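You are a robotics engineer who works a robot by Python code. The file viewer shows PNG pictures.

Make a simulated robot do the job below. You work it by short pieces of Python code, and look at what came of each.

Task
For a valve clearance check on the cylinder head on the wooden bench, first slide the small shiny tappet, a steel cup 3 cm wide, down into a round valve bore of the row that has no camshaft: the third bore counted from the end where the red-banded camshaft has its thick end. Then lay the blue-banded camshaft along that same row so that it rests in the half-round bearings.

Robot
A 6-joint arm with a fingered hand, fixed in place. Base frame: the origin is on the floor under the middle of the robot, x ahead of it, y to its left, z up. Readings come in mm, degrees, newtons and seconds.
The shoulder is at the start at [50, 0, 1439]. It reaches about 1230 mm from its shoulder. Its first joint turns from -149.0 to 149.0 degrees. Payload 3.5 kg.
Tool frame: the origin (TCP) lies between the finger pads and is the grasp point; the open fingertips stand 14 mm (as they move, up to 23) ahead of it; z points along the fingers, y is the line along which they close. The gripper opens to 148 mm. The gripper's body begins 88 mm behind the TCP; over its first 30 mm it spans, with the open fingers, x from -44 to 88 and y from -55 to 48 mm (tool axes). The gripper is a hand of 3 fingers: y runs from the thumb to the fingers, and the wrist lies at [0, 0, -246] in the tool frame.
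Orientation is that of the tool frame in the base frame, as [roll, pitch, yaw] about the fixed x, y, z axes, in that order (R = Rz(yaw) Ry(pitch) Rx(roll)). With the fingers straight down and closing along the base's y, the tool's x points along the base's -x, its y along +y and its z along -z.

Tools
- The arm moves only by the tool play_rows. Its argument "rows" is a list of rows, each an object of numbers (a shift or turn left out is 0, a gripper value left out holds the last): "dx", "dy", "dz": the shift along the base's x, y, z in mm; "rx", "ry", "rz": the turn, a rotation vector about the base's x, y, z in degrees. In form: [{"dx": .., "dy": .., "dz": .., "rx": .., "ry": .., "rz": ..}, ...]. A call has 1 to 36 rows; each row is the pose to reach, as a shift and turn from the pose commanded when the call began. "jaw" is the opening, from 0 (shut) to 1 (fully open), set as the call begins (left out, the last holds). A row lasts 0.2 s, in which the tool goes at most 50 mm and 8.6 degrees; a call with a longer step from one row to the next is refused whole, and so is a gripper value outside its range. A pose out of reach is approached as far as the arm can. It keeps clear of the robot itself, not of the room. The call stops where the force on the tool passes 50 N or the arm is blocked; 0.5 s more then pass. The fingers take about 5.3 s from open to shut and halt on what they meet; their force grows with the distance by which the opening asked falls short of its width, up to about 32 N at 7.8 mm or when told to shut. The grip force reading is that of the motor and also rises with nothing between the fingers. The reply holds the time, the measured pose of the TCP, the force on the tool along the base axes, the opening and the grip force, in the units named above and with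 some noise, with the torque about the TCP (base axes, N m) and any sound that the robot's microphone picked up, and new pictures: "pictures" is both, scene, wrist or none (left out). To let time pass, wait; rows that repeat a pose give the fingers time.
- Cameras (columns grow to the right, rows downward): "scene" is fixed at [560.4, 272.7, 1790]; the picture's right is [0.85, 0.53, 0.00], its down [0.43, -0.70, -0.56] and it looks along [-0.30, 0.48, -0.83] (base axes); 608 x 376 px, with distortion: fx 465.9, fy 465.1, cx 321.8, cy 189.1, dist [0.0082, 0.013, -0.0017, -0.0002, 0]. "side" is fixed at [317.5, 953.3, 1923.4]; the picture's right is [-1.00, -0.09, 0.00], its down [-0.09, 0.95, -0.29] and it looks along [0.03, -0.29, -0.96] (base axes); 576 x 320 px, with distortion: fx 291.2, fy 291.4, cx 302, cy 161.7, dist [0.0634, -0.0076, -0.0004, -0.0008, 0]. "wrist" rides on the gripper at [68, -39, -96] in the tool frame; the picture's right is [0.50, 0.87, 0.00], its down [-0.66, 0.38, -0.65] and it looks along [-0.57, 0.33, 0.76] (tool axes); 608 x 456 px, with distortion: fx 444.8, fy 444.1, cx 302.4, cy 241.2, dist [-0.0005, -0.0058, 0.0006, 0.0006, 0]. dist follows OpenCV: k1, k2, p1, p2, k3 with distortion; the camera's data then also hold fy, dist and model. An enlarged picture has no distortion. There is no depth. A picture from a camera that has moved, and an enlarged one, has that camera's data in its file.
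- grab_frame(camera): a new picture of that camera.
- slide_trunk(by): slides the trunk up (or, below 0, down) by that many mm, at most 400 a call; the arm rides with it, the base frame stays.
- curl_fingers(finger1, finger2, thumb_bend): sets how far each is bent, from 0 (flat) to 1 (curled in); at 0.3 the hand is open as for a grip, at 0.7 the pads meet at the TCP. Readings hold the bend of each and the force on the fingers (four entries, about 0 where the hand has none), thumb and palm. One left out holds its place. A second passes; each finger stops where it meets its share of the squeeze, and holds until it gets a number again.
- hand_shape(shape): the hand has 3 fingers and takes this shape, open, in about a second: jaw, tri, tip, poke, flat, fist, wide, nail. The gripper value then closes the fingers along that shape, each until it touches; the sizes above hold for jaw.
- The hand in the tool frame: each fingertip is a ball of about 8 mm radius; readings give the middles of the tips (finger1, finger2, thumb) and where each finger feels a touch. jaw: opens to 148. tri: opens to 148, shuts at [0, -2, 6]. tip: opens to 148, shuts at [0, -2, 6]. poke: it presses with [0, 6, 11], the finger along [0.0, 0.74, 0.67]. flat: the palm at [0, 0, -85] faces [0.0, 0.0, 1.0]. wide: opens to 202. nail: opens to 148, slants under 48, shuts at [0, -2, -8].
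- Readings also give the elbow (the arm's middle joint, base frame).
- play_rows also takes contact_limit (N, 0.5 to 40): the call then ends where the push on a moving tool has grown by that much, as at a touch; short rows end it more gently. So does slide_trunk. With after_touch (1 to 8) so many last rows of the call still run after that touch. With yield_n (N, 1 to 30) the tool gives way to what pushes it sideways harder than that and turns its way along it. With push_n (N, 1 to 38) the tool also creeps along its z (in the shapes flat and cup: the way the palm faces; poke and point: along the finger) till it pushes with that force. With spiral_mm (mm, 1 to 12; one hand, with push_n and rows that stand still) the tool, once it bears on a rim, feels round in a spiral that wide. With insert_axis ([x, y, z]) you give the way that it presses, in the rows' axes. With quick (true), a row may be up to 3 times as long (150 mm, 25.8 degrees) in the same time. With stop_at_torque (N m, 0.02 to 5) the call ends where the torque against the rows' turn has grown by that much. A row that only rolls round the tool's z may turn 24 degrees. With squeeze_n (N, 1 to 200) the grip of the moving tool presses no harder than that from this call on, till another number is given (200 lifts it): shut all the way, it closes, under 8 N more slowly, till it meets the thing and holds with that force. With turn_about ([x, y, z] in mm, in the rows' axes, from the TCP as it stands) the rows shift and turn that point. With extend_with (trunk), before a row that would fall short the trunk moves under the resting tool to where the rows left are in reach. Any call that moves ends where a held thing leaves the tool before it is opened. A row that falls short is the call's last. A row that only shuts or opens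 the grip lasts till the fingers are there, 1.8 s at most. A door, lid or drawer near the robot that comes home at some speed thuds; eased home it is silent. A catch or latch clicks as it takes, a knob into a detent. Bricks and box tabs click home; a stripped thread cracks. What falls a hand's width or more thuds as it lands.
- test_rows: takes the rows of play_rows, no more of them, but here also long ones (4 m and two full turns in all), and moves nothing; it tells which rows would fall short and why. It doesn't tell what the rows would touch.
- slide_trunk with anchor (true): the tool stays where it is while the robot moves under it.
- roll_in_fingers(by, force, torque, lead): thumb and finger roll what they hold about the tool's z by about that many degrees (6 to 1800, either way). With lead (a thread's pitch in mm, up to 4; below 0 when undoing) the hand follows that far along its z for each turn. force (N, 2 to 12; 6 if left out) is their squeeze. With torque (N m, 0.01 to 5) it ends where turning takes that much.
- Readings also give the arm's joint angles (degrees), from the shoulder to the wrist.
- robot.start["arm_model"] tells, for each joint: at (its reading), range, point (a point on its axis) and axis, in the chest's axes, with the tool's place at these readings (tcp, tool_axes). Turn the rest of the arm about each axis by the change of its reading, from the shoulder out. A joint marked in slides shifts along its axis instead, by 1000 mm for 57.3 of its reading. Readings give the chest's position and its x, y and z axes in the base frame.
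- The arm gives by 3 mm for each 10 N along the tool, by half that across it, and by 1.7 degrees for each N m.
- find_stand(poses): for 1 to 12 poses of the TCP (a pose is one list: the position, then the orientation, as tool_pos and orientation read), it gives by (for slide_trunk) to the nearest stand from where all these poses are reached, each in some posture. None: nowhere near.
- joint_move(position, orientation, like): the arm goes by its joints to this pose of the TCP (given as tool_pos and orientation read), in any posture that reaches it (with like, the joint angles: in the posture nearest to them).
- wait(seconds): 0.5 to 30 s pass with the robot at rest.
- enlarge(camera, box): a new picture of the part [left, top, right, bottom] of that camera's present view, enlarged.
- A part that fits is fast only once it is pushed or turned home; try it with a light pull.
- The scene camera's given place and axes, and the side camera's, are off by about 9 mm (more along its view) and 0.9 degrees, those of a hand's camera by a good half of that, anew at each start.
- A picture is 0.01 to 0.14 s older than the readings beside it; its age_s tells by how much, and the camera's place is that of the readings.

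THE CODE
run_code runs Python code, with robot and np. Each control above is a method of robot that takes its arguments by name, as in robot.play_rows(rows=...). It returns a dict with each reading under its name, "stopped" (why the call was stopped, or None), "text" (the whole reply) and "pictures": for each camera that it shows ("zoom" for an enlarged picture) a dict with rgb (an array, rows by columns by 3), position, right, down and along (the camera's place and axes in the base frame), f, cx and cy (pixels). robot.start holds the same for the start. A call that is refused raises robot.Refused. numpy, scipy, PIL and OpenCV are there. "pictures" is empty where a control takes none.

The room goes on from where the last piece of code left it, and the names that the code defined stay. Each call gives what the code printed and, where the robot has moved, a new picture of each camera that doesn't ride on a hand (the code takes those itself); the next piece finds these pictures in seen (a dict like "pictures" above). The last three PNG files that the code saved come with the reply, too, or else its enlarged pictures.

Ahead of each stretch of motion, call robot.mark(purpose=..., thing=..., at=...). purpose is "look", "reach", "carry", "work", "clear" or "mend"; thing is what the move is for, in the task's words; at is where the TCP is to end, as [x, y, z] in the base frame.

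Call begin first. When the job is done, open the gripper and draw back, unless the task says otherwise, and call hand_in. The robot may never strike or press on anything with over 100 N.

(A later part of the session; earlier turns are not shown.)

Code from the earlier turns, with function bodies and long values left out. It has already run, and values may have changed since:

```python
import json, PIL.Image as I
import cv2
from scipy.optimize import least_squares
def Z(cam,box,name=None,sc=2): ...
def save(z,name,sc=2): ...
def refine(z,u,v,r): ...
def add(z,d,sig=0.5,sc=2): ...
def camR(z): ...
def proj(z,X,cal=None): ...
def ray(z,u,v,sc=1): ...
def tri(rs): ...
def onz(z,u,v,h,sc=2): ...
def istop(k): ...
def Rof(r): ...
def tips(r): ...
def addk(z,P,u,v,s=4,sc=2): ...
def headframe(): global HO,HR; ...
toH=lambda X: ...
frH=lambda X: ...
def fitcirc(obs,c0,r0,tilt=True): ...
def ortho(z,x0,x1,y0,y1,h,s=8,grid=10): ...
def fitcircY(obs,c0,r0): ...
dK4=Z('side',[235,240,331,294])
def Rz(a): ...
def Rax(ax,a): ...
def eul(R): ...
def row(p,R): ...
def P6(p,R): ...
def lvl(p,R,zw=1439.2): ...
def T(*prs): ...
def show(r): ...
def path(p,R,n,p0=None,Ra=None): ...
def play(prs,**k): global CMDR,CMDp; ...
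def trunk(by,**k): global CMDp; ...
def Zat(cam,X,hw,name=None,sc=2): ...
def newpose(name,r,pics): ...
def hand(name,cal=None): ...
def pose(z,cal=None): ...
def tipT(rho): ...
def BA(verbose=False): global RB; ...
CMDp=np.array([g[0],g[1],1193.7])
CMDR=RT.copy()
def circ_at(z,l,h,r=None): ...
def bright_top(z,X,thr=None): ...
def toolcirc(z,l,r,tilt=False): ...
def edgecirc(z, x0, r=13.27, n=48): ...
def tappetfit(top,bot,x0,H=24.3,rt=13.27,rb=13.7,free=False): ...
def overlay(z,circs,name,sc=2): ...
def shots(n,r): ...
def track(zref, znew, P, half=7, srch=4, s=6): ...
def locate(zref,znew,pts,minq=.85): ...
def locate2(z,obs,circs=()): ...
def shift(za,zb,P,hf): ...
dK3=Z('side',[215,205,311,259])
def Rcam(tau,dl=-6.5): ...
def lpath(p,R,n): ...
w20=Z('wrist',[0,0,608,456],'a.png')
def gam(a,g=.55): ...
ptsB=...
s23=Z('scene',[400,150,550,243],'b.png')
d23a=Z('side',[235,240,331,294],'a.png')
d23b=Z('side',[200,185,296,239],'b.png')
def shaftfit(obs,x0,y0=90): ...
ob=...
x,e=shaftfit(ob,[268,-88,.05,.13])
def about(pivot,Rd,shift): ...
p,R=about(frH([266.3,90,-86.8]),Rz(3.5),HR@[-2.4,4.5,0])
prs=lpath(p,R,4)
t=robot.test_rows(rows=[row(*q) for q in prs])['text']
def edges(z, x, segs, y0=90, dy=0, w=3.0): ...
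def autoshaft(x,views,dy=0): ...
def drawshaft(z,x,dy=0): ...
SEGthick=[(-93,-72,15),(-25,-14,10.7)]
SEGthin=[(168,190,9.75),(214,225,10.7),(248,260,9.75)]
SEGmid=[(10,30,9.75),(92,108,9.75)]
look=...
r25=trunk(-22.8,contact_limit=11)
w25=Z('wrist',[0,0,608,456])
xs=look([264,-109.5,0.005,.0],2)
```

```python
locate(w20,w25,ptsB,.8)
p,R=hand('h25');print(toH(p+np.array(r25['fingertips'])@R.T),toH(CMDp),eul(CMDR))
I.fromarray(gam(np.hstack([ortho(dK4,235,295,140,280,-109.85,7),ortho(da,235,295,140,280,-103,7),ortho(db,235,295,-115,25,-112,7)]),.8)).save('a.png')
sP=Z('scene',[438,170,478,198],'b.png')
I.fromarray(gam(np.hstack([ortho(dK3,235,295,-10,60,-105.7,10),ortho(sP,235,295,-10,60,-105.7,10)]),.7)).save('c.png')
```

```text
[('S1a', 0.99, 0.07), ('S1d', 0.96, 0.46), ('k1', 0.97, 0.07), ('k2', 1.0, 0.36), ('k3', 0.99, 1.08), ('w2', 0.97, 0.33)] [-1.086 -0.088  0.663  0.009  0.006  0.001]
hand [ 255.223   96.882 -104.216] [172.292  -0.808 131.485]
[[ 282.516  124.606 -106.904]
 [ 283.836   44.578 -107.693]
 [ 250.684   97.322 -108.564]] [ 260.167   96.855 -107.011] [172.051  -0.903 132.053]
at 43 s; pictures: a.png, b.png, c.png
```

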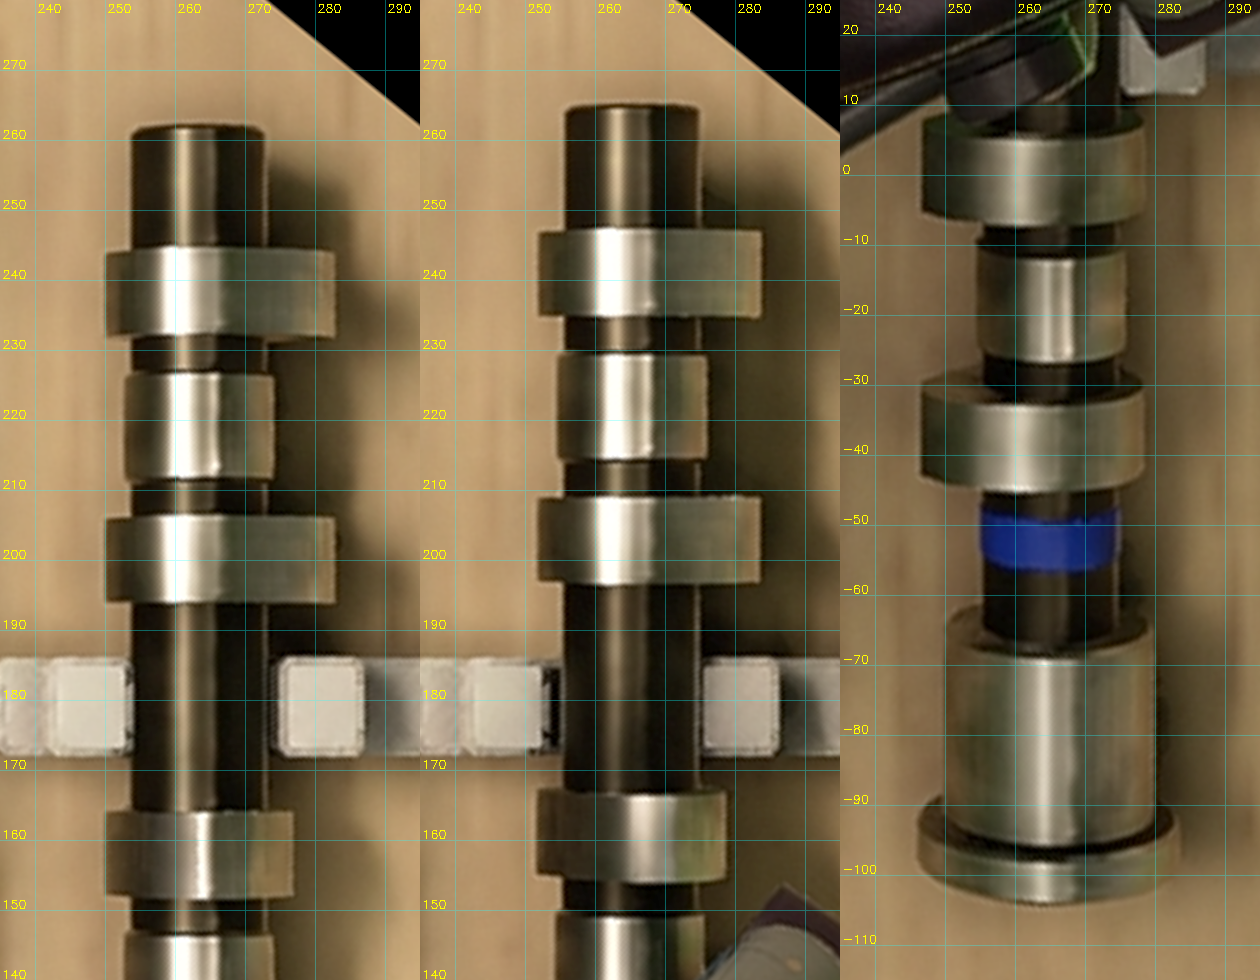

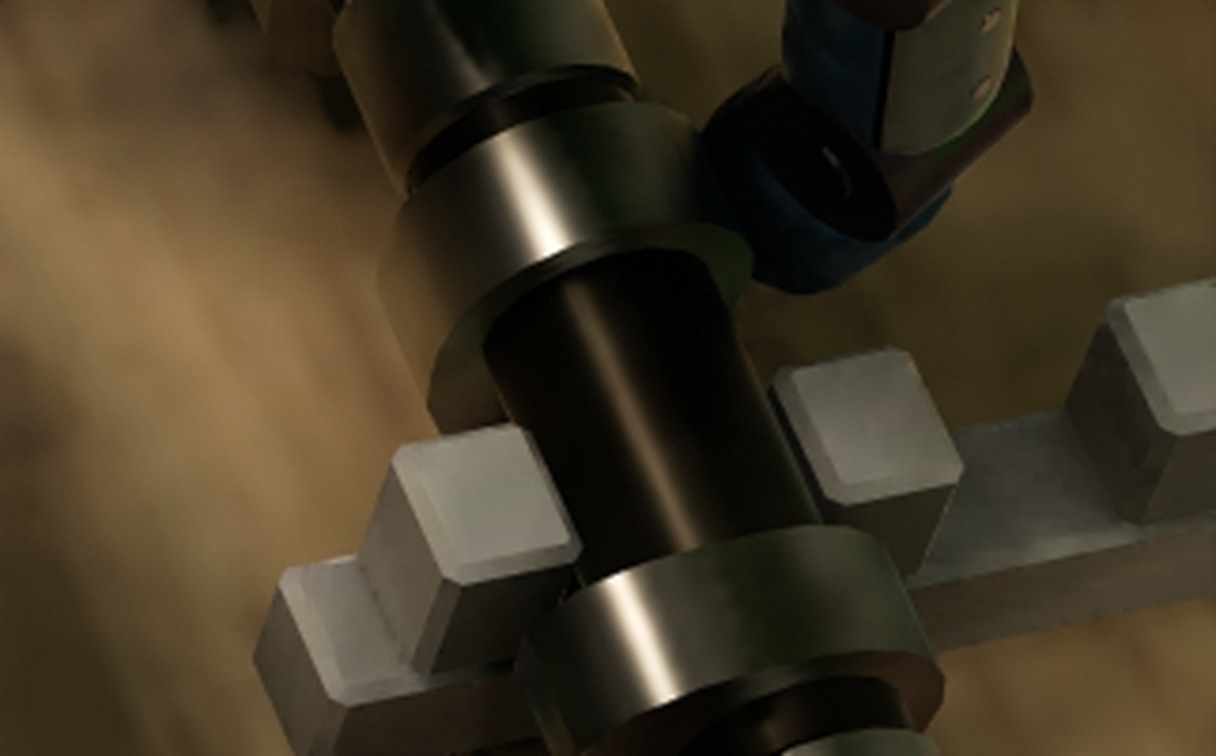

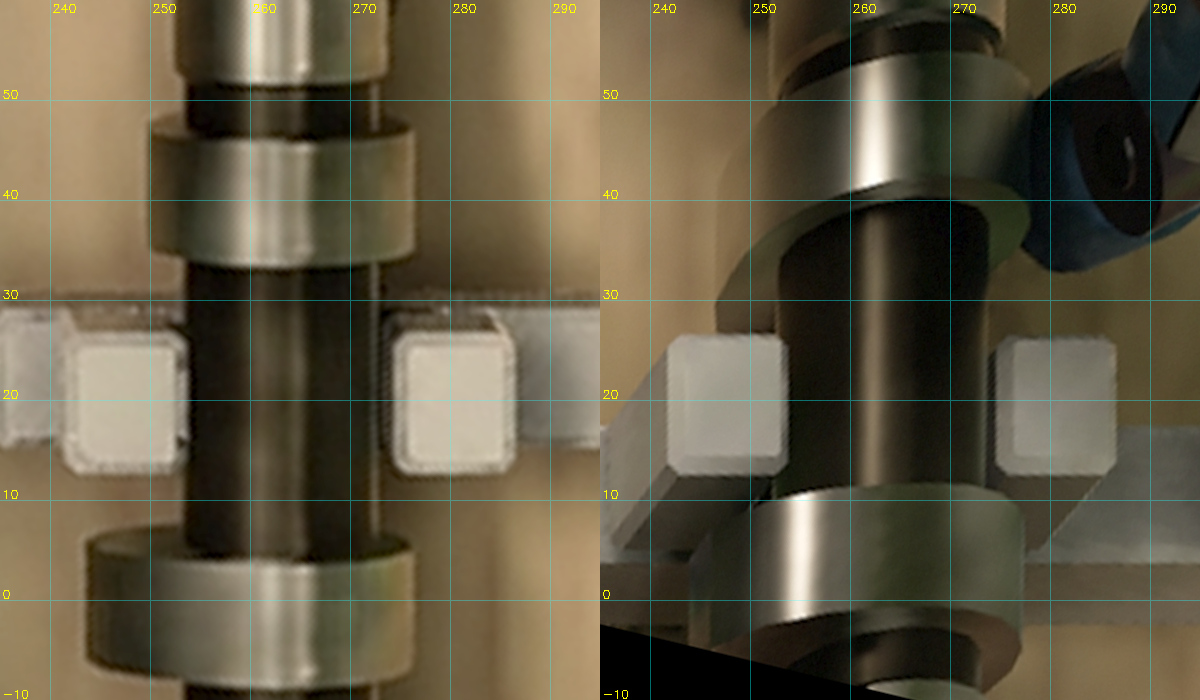

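```python
r26=play(lpath(CMDp+HR@[-3.5,4.2,0],CMDR,3))
print(np.array(r26['force'])@HR,np.array(r26['ft_torque'])@HR)
r26=trunk(-3.2)
print(np.array(r26['force'])@HR,np.array(r26['ft_torque'])@HR)
w26=Z('wrist',[0,0,608,456],'b.png');newpose('h26',r26,[w26]);locate(w20,w26,ptsB,.8)
da=Z('side',[235,240,331,294]); db=Z('side',[200,185,296,239])
I.fromarray(gam(np.hstack([ortho(dK4,235,295,140,280,-109.85,7),ortho(da,235,295,140,280,-109,7),ortho(db,235,295,-115,25,-110,7)]),.8)).save('a.png')
sP=Z('scene',[425,150,495,195],'c.png')
```

```text
time: 44.3
tool_pos: [424.8, 946.2, 930.5]
orientation: [172.3, -0.8, 131.7]
force: [0.0, -2.5, -5.3]
ft_torque: [-0.19, -0.04, -0.18]
grip_width: 27.0
grasp_force: 22.8
shape: fingers
bend: [0.54, 0.42, 0.7]
finger forces: [16.8, 5.1, 0.0, 0.0, 23.5, 0.0]
fingertips: [[27.1, 25.7, 7.3], [-51.4, 32.0, 6.7], [0.0, -5.2, 3.0]]
touch: [[28.1, 20.7, 5.6], [-51.1, 26.3, 7.4], [-0.5, -0.5, 4.3]]
joint angles: [-69.1, 0.0, 15.7, 15.7, -2.9, -82.6, 27.7]
elbow: [363.8, 828.0, 1176.1]
joints allow a turn about the tool's z of: [140.0, -200.0]
trunk travel left (down, up): [-686.0, 284.0]
chest position: [0.2, 0.1, 1173.7]
chest axes: [[1.0, -0.0006, -0.0001], [0.0006, 1.0, -0.0005], [0.0001, 0.0005, 1.0]]
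TCP head [ 254.971   98.801 -104.825] 
tips head
 [[ 282.932  124.389 -108.237]
 [ 284.578   45.652 -107.895]
 [ 250.23    99.125 -108.495]]
[-1.767 -1.768 -5.3  ] [-0.163  0.106 -0.18 ]
time: 45.0
tool_pos: [423.6, 946.3, 925.8]
orientation: [172.1, -0.7, 131.7]
force: [-0.3, -3.6, -5.1]
ft_torque: [-0.16, -0.06, -0.18]
grip_width: 26.9
grasp_force: 23.5
shape: fingers
bend: [0.54, 0.41, 0.71]
finger forces: [17.4, 4.5, 0.0, 0.0, 24.1, 0.0]
fingertips: [[27.1, 25.7, 7.3], [-51.4, 31.7, 7.4], [0.1, -3.8, 2.9]]
touch: [[27.7, 21.7, 5.5], [-53.3, 26.5, 5.3], [-0.1, 0.4, 4.1]]
joint angles: [-69.2, 0.0, 15.6, 15.6, -3.0, -82.6, 27.7]
elbow: [366.9, 827.8, 1168.4]
trunk travel left (down, up): [-683.0, 287.0]
chest position: [-0.5, 0.1, 1170.1]
chest axes: [[1.0, 0.0, -0.0001], [0.0, 1.0, -0.0005], [0.0001, 0.0005, 1.0]]
TCP head [ 254.193   99.72  -109.525] 
tips head
 [[ 282.167  125.3   -112.892]
 [ 283.607   46.585 -113.126]
 [ 250.841  100.055 -112.918]]
[-2.757 -2.334 -5.1  ] [-0.156  0.071 -0.18 ]
h26 [424.513 947.299 926.608] [423.6, 946.3, 925.8] [172.057  -0.875 131.776] [172.1, -0.7, 131.7]
[('S1a', 0.99, 0.07), ('S1d', 0.94, 0.46), ('k1', 0.97, 0.03), ('k2', 0.99, 0.47), ('k3', 0.98, 0.68), ('w2', 0.97, 0.34)] [-0.154 -0.421  0.55   0.022 -0.006 -0.016]
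hand [ 254.462   99.562 -108.571] [172.059  -0.8   131.722]
at 45 s; pictures: scene, side, b.png, a.png, c.png
```

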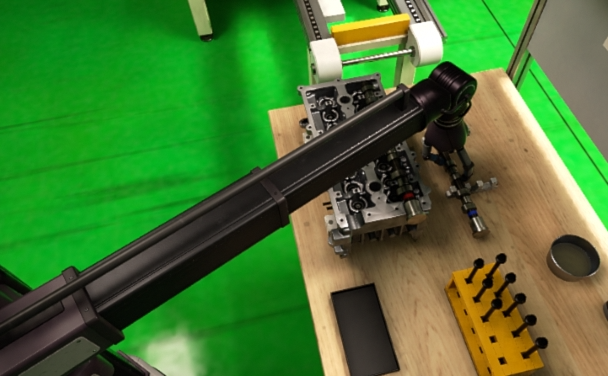

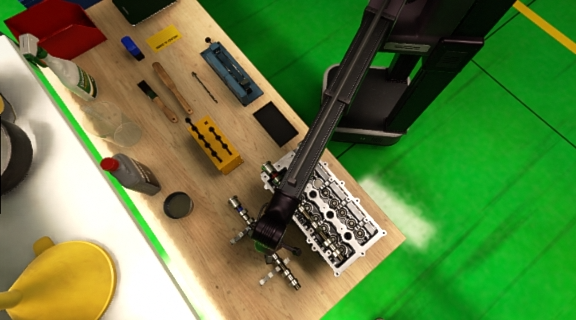

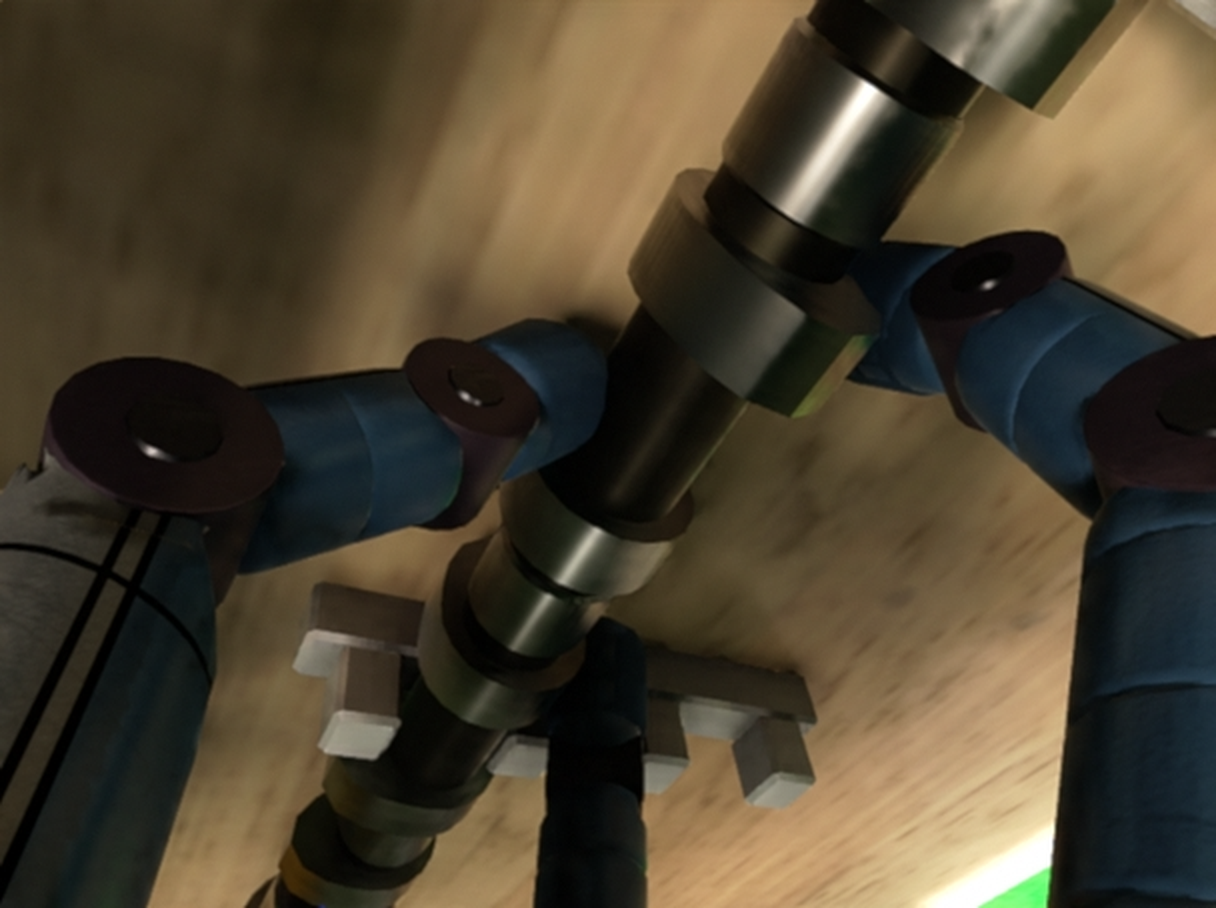

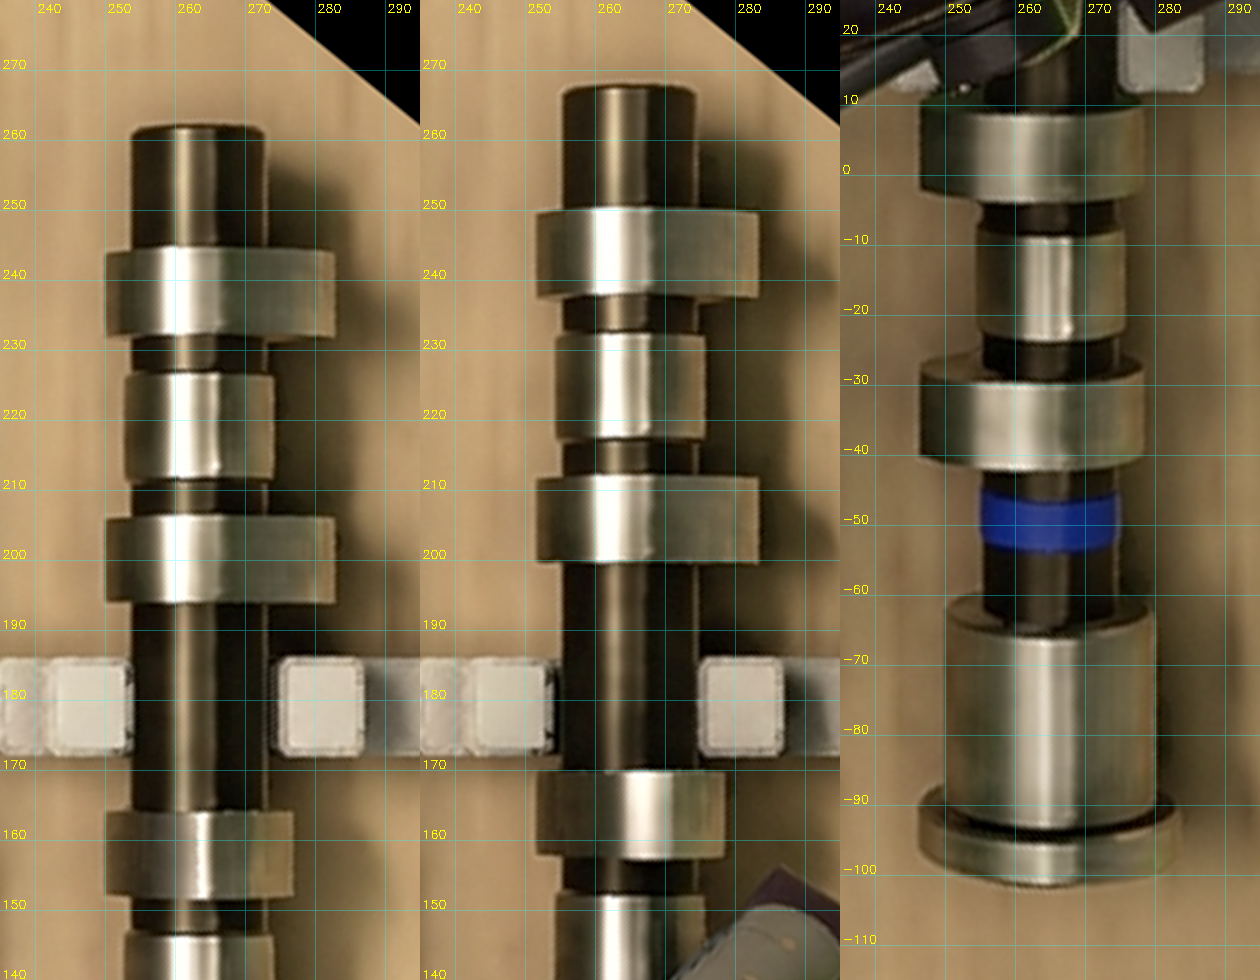

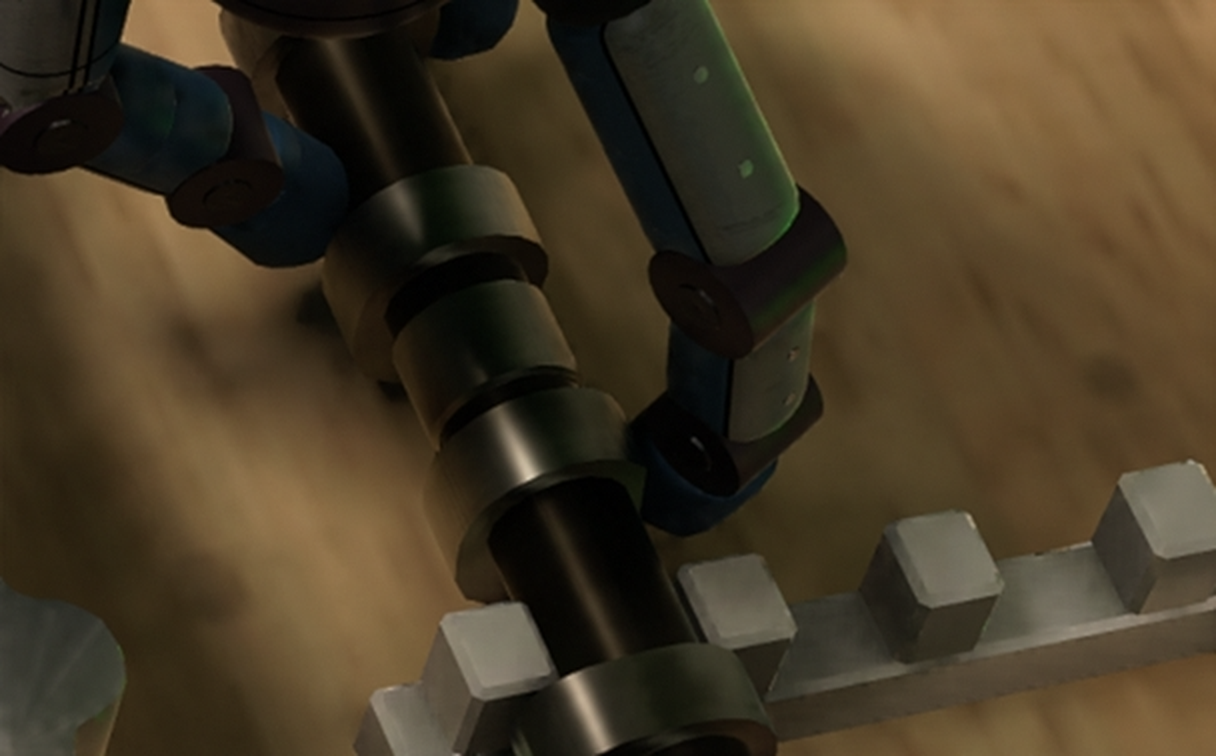

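```python
RN=Rcam(-8.0,0.0); GN=frH([265.0,65.5,-111.9])-5.9*RN[:,2]
wv=GN-245.5*RN[:,2];print(np.hypot(wv[0]-50,wv[1]))
robot.mark(purpose='mend',thing='blue-banded camshaft',at=[float(v) for v in GN])
prs=[(CMDp,CMDR)]*2+lpath(CMDp+HR@[9,0,0],CMDR,6)
r27=play(prs,jaw=0.70)
r27=trunk(2.6)
w27=Z('wrist',[0,0,608,456],'b.png');newpose('h27',r27,[w27]);locate(w20,w27,ptsB,.8);print(toH(CMDp))
da=Z('side',[235,240,331,294]); db=Z('side',[200,185,296,239])
I.fromarray(gam(np.hstack([ortho(da,235,295,140,280,-109.85,7),ortho(db,235,295,-115,25,-109.85,7),ortho(w27,235,295,10,150,-109.85,7)]),.8)).save('a.png')
sP=Z('scene',[425,150,495,195],'c.png')
```

```text
981.8130249416025
time: 47.1
tool_pos: [427.4, 952.4, 925.0]
orientation: [171.9, -1.0, 132.0]
force: [-3.8, -0.2, -0.2]
ft_torque: [-0.01, 0.0, -0.09]
grip_width: 120.2
grasp_force: 0.0
shape: jaw
bend: [0.42, 0.32, 0.4]
finger forces: [0.1, 3.7, 0.0, 0.0, 0.1, 0.0]
fingertips: [[52.4, 29.7, 6.0], [-67.6, 37.9, 7.5], [-0.6, -59.4, 5.7]]
touch: [-, [-72.0, 45.0, 7.4], -]
joint angles: [-69.0, 0.0, 15.8, 15.8, -2.7, -82.3, 27.3]
elbow: [369.3, 833.3, 1168.3]
joints allow a turn about the tool's z of: [0.0, 0.0]
trunk travel left (down, up): [-683.0, 287.0]
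chest position: [-0.4, 0.3, 1168.0]
chest axes: [[1.0, 0.0005, 0.0003], [-0.0005, 1.0, -0.0002], [-0.0003, 0.0002, 1.0]]
TCP head [ 261.193  101.348 -110.325] 
tips head
 [[ 294.136  152.121 -111.166]
 [ 296.195   31.874 -113.59 ]
 [ 203.249  104.019 -124.346]]
time: 48.1
tool_pos: [426.9, 952.5, 927.4]
orientation: [172.2, -1.5, 131.8]
force: [-6.3, 0.3, -0.8]
ft_torque: [0.03, 0.15, -0.19]
grip_width: 120.2
grasp_force: 0.1
shape: jaw
bend: [0.42, 0.31, 0.4]
finger forces: [0.1, 6.5, 0.0, 0.0, 0.0, 0.0]
fingertips: [[52.4, 29.7, 6.0], [-69.8, 38.4, 7.0], [-0.6, -59.4, 5.7]]
touch: [-, [-73.4, 47.2, 7.3], -]
joint angles: [-69.0, 0.0, 15.8, 15.8, -2.3, -82.4, 27.4]
elbow: [370.0, 832.8, 1168.6]
trunk travel left (down, up): [-686.0, 284.0]
chest position: [-0.5, 0.7, 1170.4]
chest axes: [[1.0, 0.0003, 0.0005], [-0.0003, 1.0, -0.0004], [-0.0005, 0.0004, 1.0]]
TCP head [ 260.91   101.772 -107.925] 
tips head
 [[ 294.021  152.44  -108.467]
 [ 295.963   29.979 -111.476]
 [ 202.91   104.764 -121.645]]
h27 [426.418 952.614 928.785] [426.9, 952.5, 927.4] [172.265  -1.425 131.901] [172.2, -1.5, 131.8]
[('S1a', 0.99, 0.1), ('S1d', 0.97, 0.22), ('k1', 0.99, 0.11), ('k2', 0.99, 0.05), ('k3', 0.98, 0.16), ('w2', 0.95, 0.23)] [-0.376 -0.609 -0.065  0.044 -0.038 -0.053]
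hand [ 260.084  101.818 -107.298] [172.175  -1.47  131.799]
[ 265.667  101.055 -107.611]
at 50 s; pictures: scene, side, b.png, a.png, c.png
```

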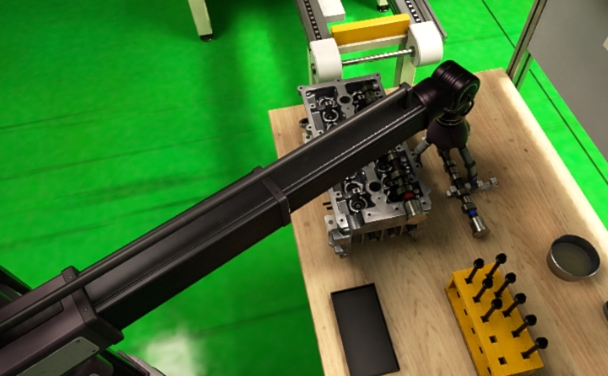

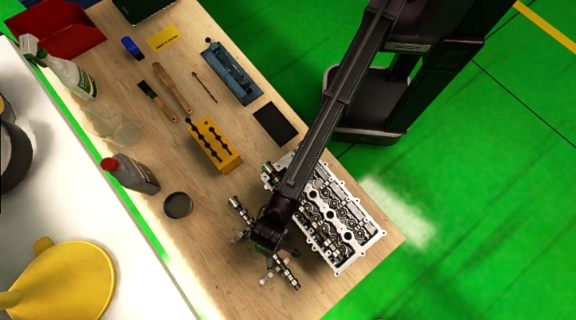

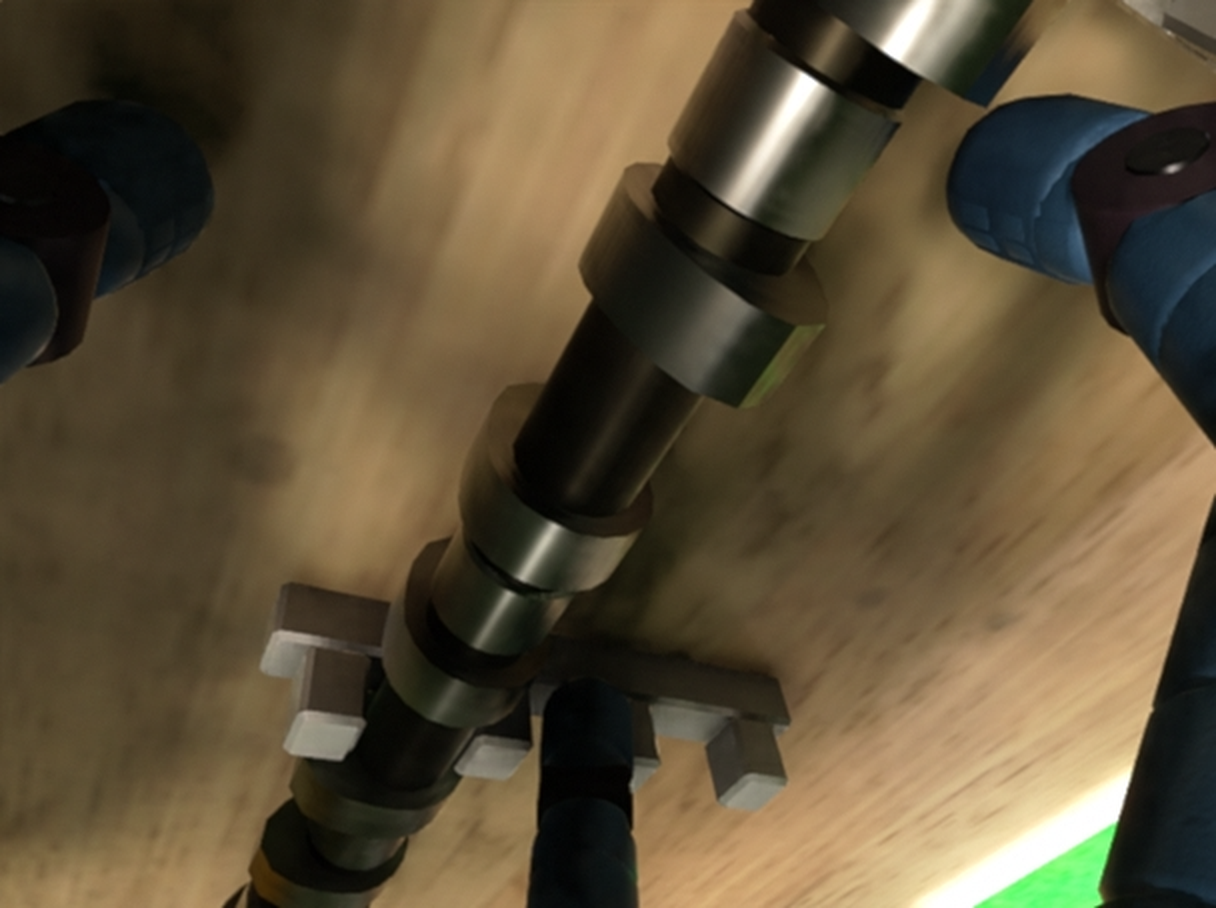

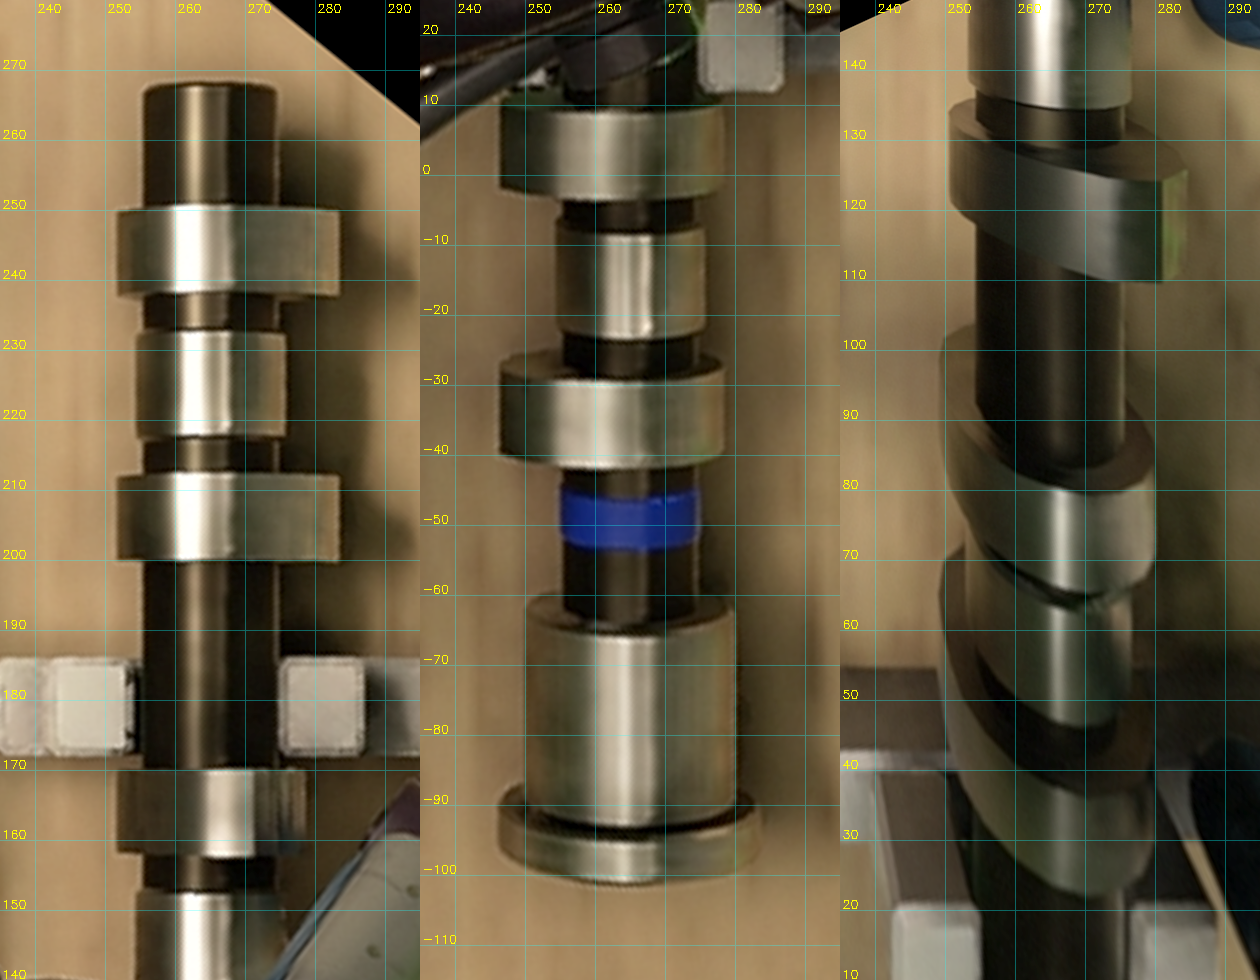

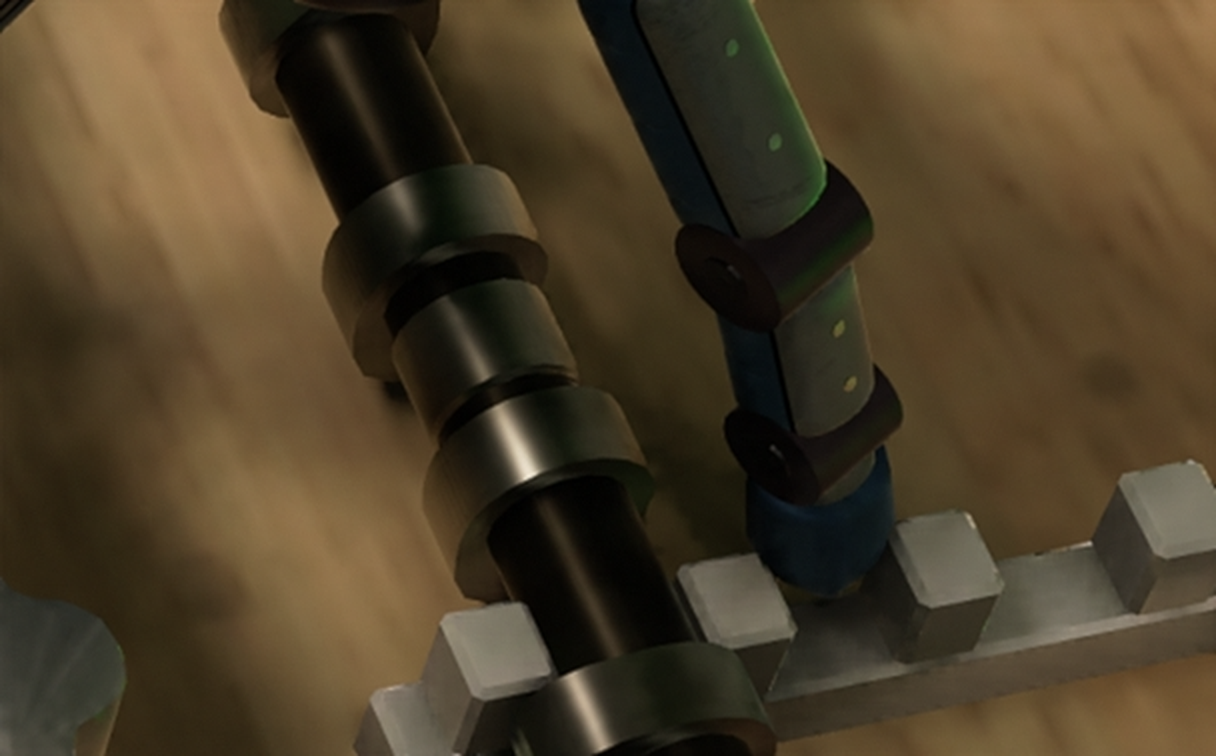

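```python
r28=play([(CMDp,CMDR)],jaw=0.56)
w28=Z('wrist',[0,0,608,456],'b.png');newpose('h28',r28,[w28]);locate(w20,w28,ptsB,.8);print(toH(CMDp))
sP=Z('scene',[425,150,495,195],'c.png')
```

```text
time: 54.1
tool_pos: [429.5, 953.0, 925.6]
orientation: [171.9, -1.3, 132.1]
force: [0.3, 0.6, 0.5]
mean force: [-1.63, 0.43, 0.19]
ft_torque: [-0.03, 0.01, 0.04]
grip_width: 82.4
grasp_force: 0.1
shape: jaw
bend: [0.48, 0.48, 0.48]
finger forces: [0.1, 0.1, 0.0, 0.0, 0.0, 0.1]
fingertips: [[43.3, 24.5, 6.2], [-42.9, 25.0, 6.3], [-0.2, -48.9, 5.9]]
joint angles: [-68.9, 0.0, 15.8, 15.8, -2.6, -82.3, 27.0]
elbow: [369.7, 832.7, 1171.4]
joints allow a turn about the tool's z of: [140.0, -200.0]
trunk travel left (down, up): [-686.0, 284.0]
chest position: [-0.2, 0.8, 1170.2]
chest axes: [[1.0, 0.0002, 0.0], [-0.0002, 1.0, -0.0002], [0.0, 0.0002, 1.0]]
TCP head [ 263.102  100.288 -109.725] 
tips head
 [[ 290.386  142.315 -111.428]
 [ 286.548   56.222 -113.412]
 [ 215.586  102.776 -122.458]]
h28 [429.97  951.238 929.526] [429.5, 953.0, 925.6] [171.985  -1.175 132.129] [171.9, -1.3, 132.1]
[('S1a', 0.99, 0.07), ('S1d', 0.97, 0.29), ('k1', 0.99, 0.09), ('k2', 1.0, 0.27), ('k3', 0.99, 0.78), ('w2', 0.95, 0.09)] [-0.255 -0.464  0.682 -0.001 -0.003 -0.002]
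hand [ 262.137   99.351 -107.08 ] [171.94   -1.235 132.112]
[ 265.667  101.055 -107.611]
at 54 s; pictures: scene, side, b.png, c.png
```

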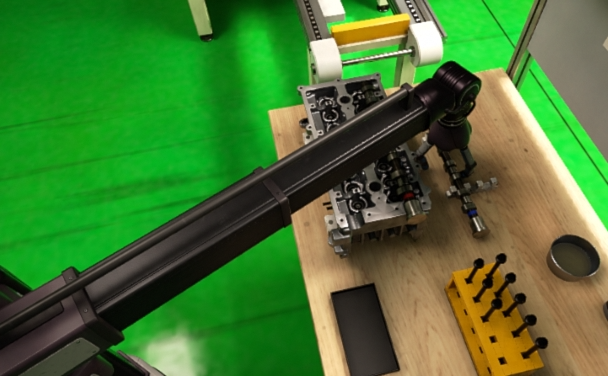

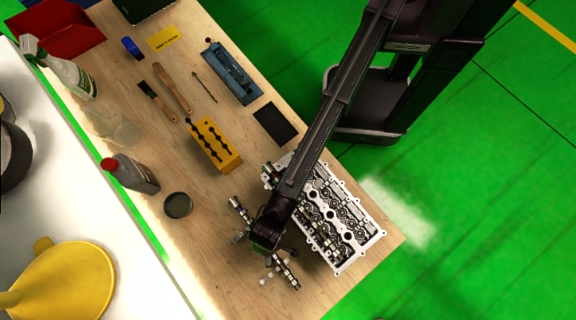

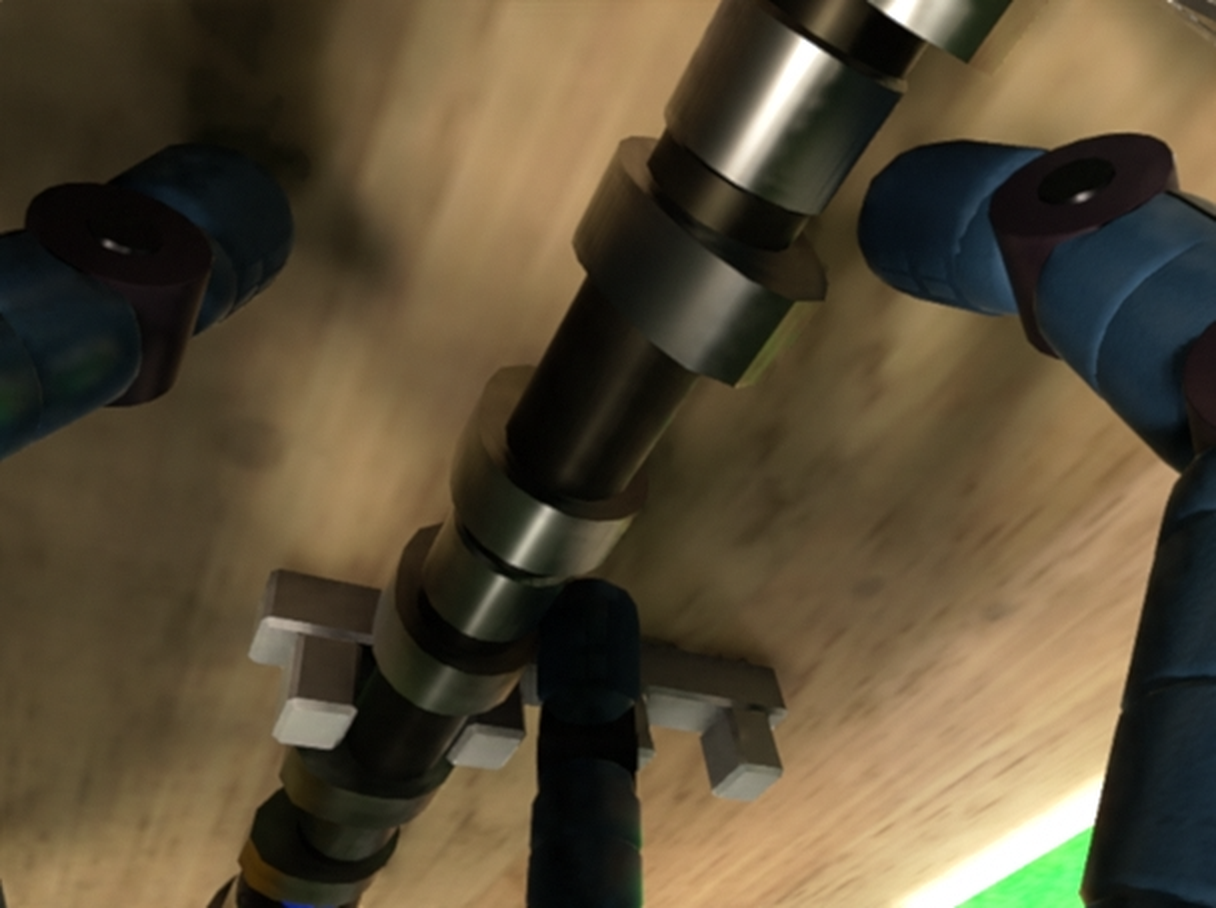

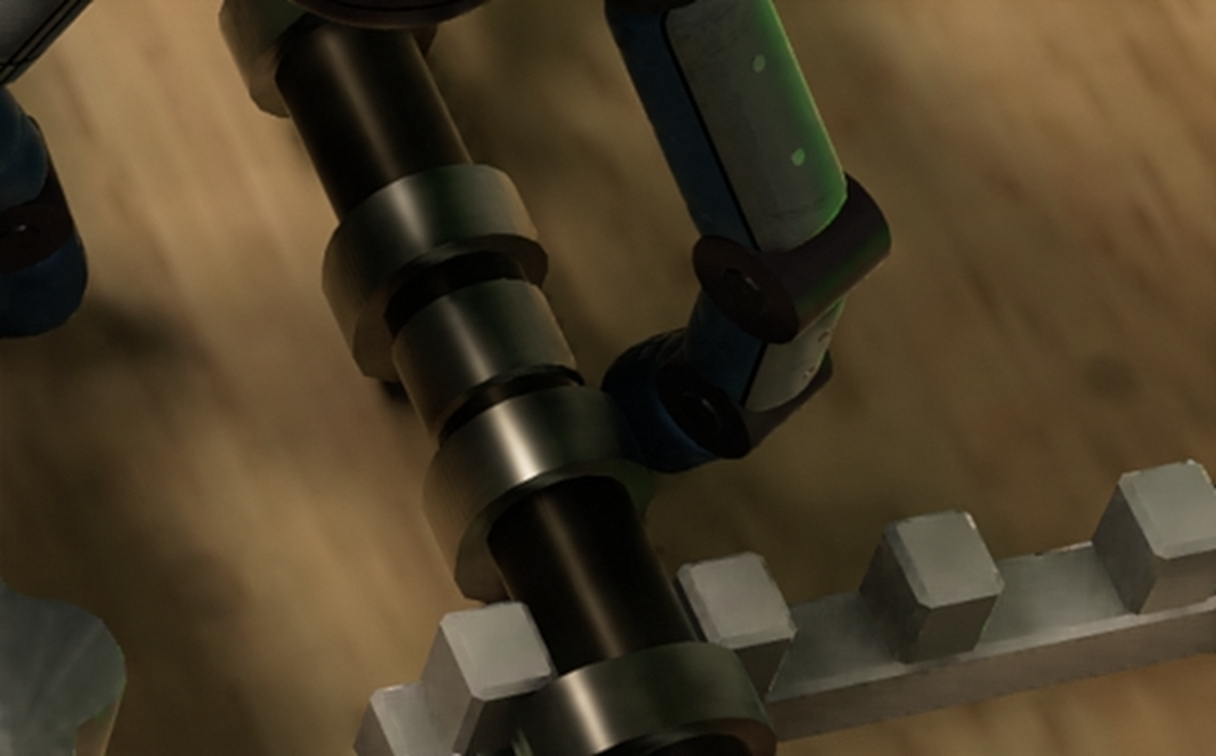

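```python
bias=np.array([1.2,.5,0])
prs=lpath(frH(np.array([270,82.5,0])+bias),Rcam(-9.5,-1),4);t=robot.test_rows(rows=[row(*q) for q in prs])['text'];print(t)
r29=play(prs)
w29=Z('wrist',[0,0,608,456]);newpose('h29',r29,[w29]);locate(w28,w29,ptsB,.8)
cur=toH(hand('h29')[0]);print(toH(CMDp)-cur)
d=np.array([269.5,66.6,0])-cur;d[2]=0
prs=[(CMDp,CMDR)]*2+lpath(CMDp+HR@d,RN,5)
r30=play(prs,jaw=0.372)
w30=Z('wrist',[0,0,608,456],'a.png');newpose('h30',r30,[w30]);locate(w28,w30,ptsB,.8)
sP=Z('scene',[425,150,495,195],'c.png')
p,R=hand('h30');print(toH(p+np.array(r30['fingertips'])@R.T))
I.fromarray(gam(np.hstack([ortho(w28,235,295,0,130,-109.85,7),ortho(w30,235,295,0,130,-109.85,7),ortho(sP,235,300,0,130,-109.85,7)]),.7)).save('b.png')
```

```text
every row is in reach
fingertips at the last pose, as now bent (base frame): [[434.0, 992.0, 927.0], [495.0, 931.0, 927.0], [412.0, 911.0, 914.0]]
time: 55.4
tool_pos: [446.7, 944.8, 929.3]
orientation: [170.2, 0.1, 134.1]
force: [0.3, -0.3, 0.5]
ft_torque: [-0.01, 0.0, 0.01]
grip_width: 82.4
grasp_force: 0.0
shape: jaw
bend: [0.48, 0.47, 0.48]
finger forces: [0.0, 0.1, 0.0, 0.0, 0.0, 0.0]
fingertips: [[43.3, 24.5, 6.2], [-42.9, 25.0, 6.3], [-0.2, -48.9, 5.9]]
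joint angles: [-68.1, 0.0, 15.6, 15.6, -3.9, -80.9, 24.3]
elbow: [380.2, 822.4, 1171.9]
joints allow a turn about the tool's z of: [140.0, -190.0]
trunk travel left (down, up): [-686.0, 284.0]
chest position: [-0.3, 0.8, 1170.3]
chest axes: [[1.0, 0.0, 0.0001], [0.0, 1.0, -0.0001], [-0.0001, 0.0001, 1.0]]
TCP head [ 269.469   82.328 -106.025] 
tips head
 [[ 295.337  125.228 -108.04 ]
 [ 294.507   39.03  -107.903]
 [ 222.289   82.837 -120.162]]
h29 [447.115 942.992 928.769] [446.7, 944.8, 929.3] [170.157  -0.204 134.183] [170.2, 0.1, 134.1]
[('S1a', 0.99, 0.11), ('S1d', 0.95, 0.28), ('k1', 0.98, 0.13), ('k2', 0.99, 1.54), ('k3', 0.96, 0.24), ('w2', 0.88, 0.2)] [-0.686 -1.057  0.475  0.044 -0.004 -0.029]
hand [ 267.744   81.28  -105.816] [170.146  -0.081 134.112]
[ 3.456  1.72  -0.818]
time: 58.0
tool_pos: [457.0, 935.3, 928.0]
orientation: [171.8, 0.0, 135.1]
force: [-0.1, 0.8, 0.1]
ft_torque: [-0.01, 0.0, 0.02]
grip_width: 54.8
grasp_force: 0.2
shape: jaw
bend: [0.55, 0.56, 0.55]
finger forces: [0.0, 1.6, 0.0, 0.0, 0.1, 0.0]
fingertips: [[29.6, 18.0, 6.2], [-28.4, 17.4, 5.4], [0.7, -36.4, 5.8]]
touch: [-, [-41.6, 17.6, -0.1], -]
joint angles: [-67.2, 0.0, 15.7, 15.7, -3.1, -82.4, 22.3]
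elbow: [395.0, 819.1, 1173.8]
joints allow a turn about the tool's z of: [150.0, -190.0]
trunk travel left (down, up): [-686.0, 284.0]
chest position: [-0.3, 0.9, 1170.3]
chest axes: [[1.0, 0.0003, 0.0001], [-0.0003, 1.0, -0.0003], [-0.0001, 0.0003, 1.0]]
TCP head [ 270.037   68.328 -107.325] 
tips head
 [[ 288.681   97.963 -110.894]
 [ 288.084   39.962 -110.188]
 [ 234.835   68.96  -118.258]]
h30 [457.205 935.769 928.563] [457.0, 935.3, 928.0] [171.765  -0.033 135.122] [171.8, 0.0, 135.1]
[('S1a', 0.98, 0.26), ('S1d', 0.91, 0.27), ('k1', 0.91, 0.53), ('k2', 0.98, 1.38), ('k3', 0.96, 0.25)] [-0.562 -1.127  0.23   0.009 -0.003 -0.03 ]
hand [ 269.081   68.021 -106.814] [171.774  -0.021 135.081]
[[ 287.736   97.652 -110.364]
 [ 287.119   39.651 -109.679]
 [ 233.884   68.67  -117.762]]
at 58 s; pictures: scene, side, a.png, c.png, b.png
```

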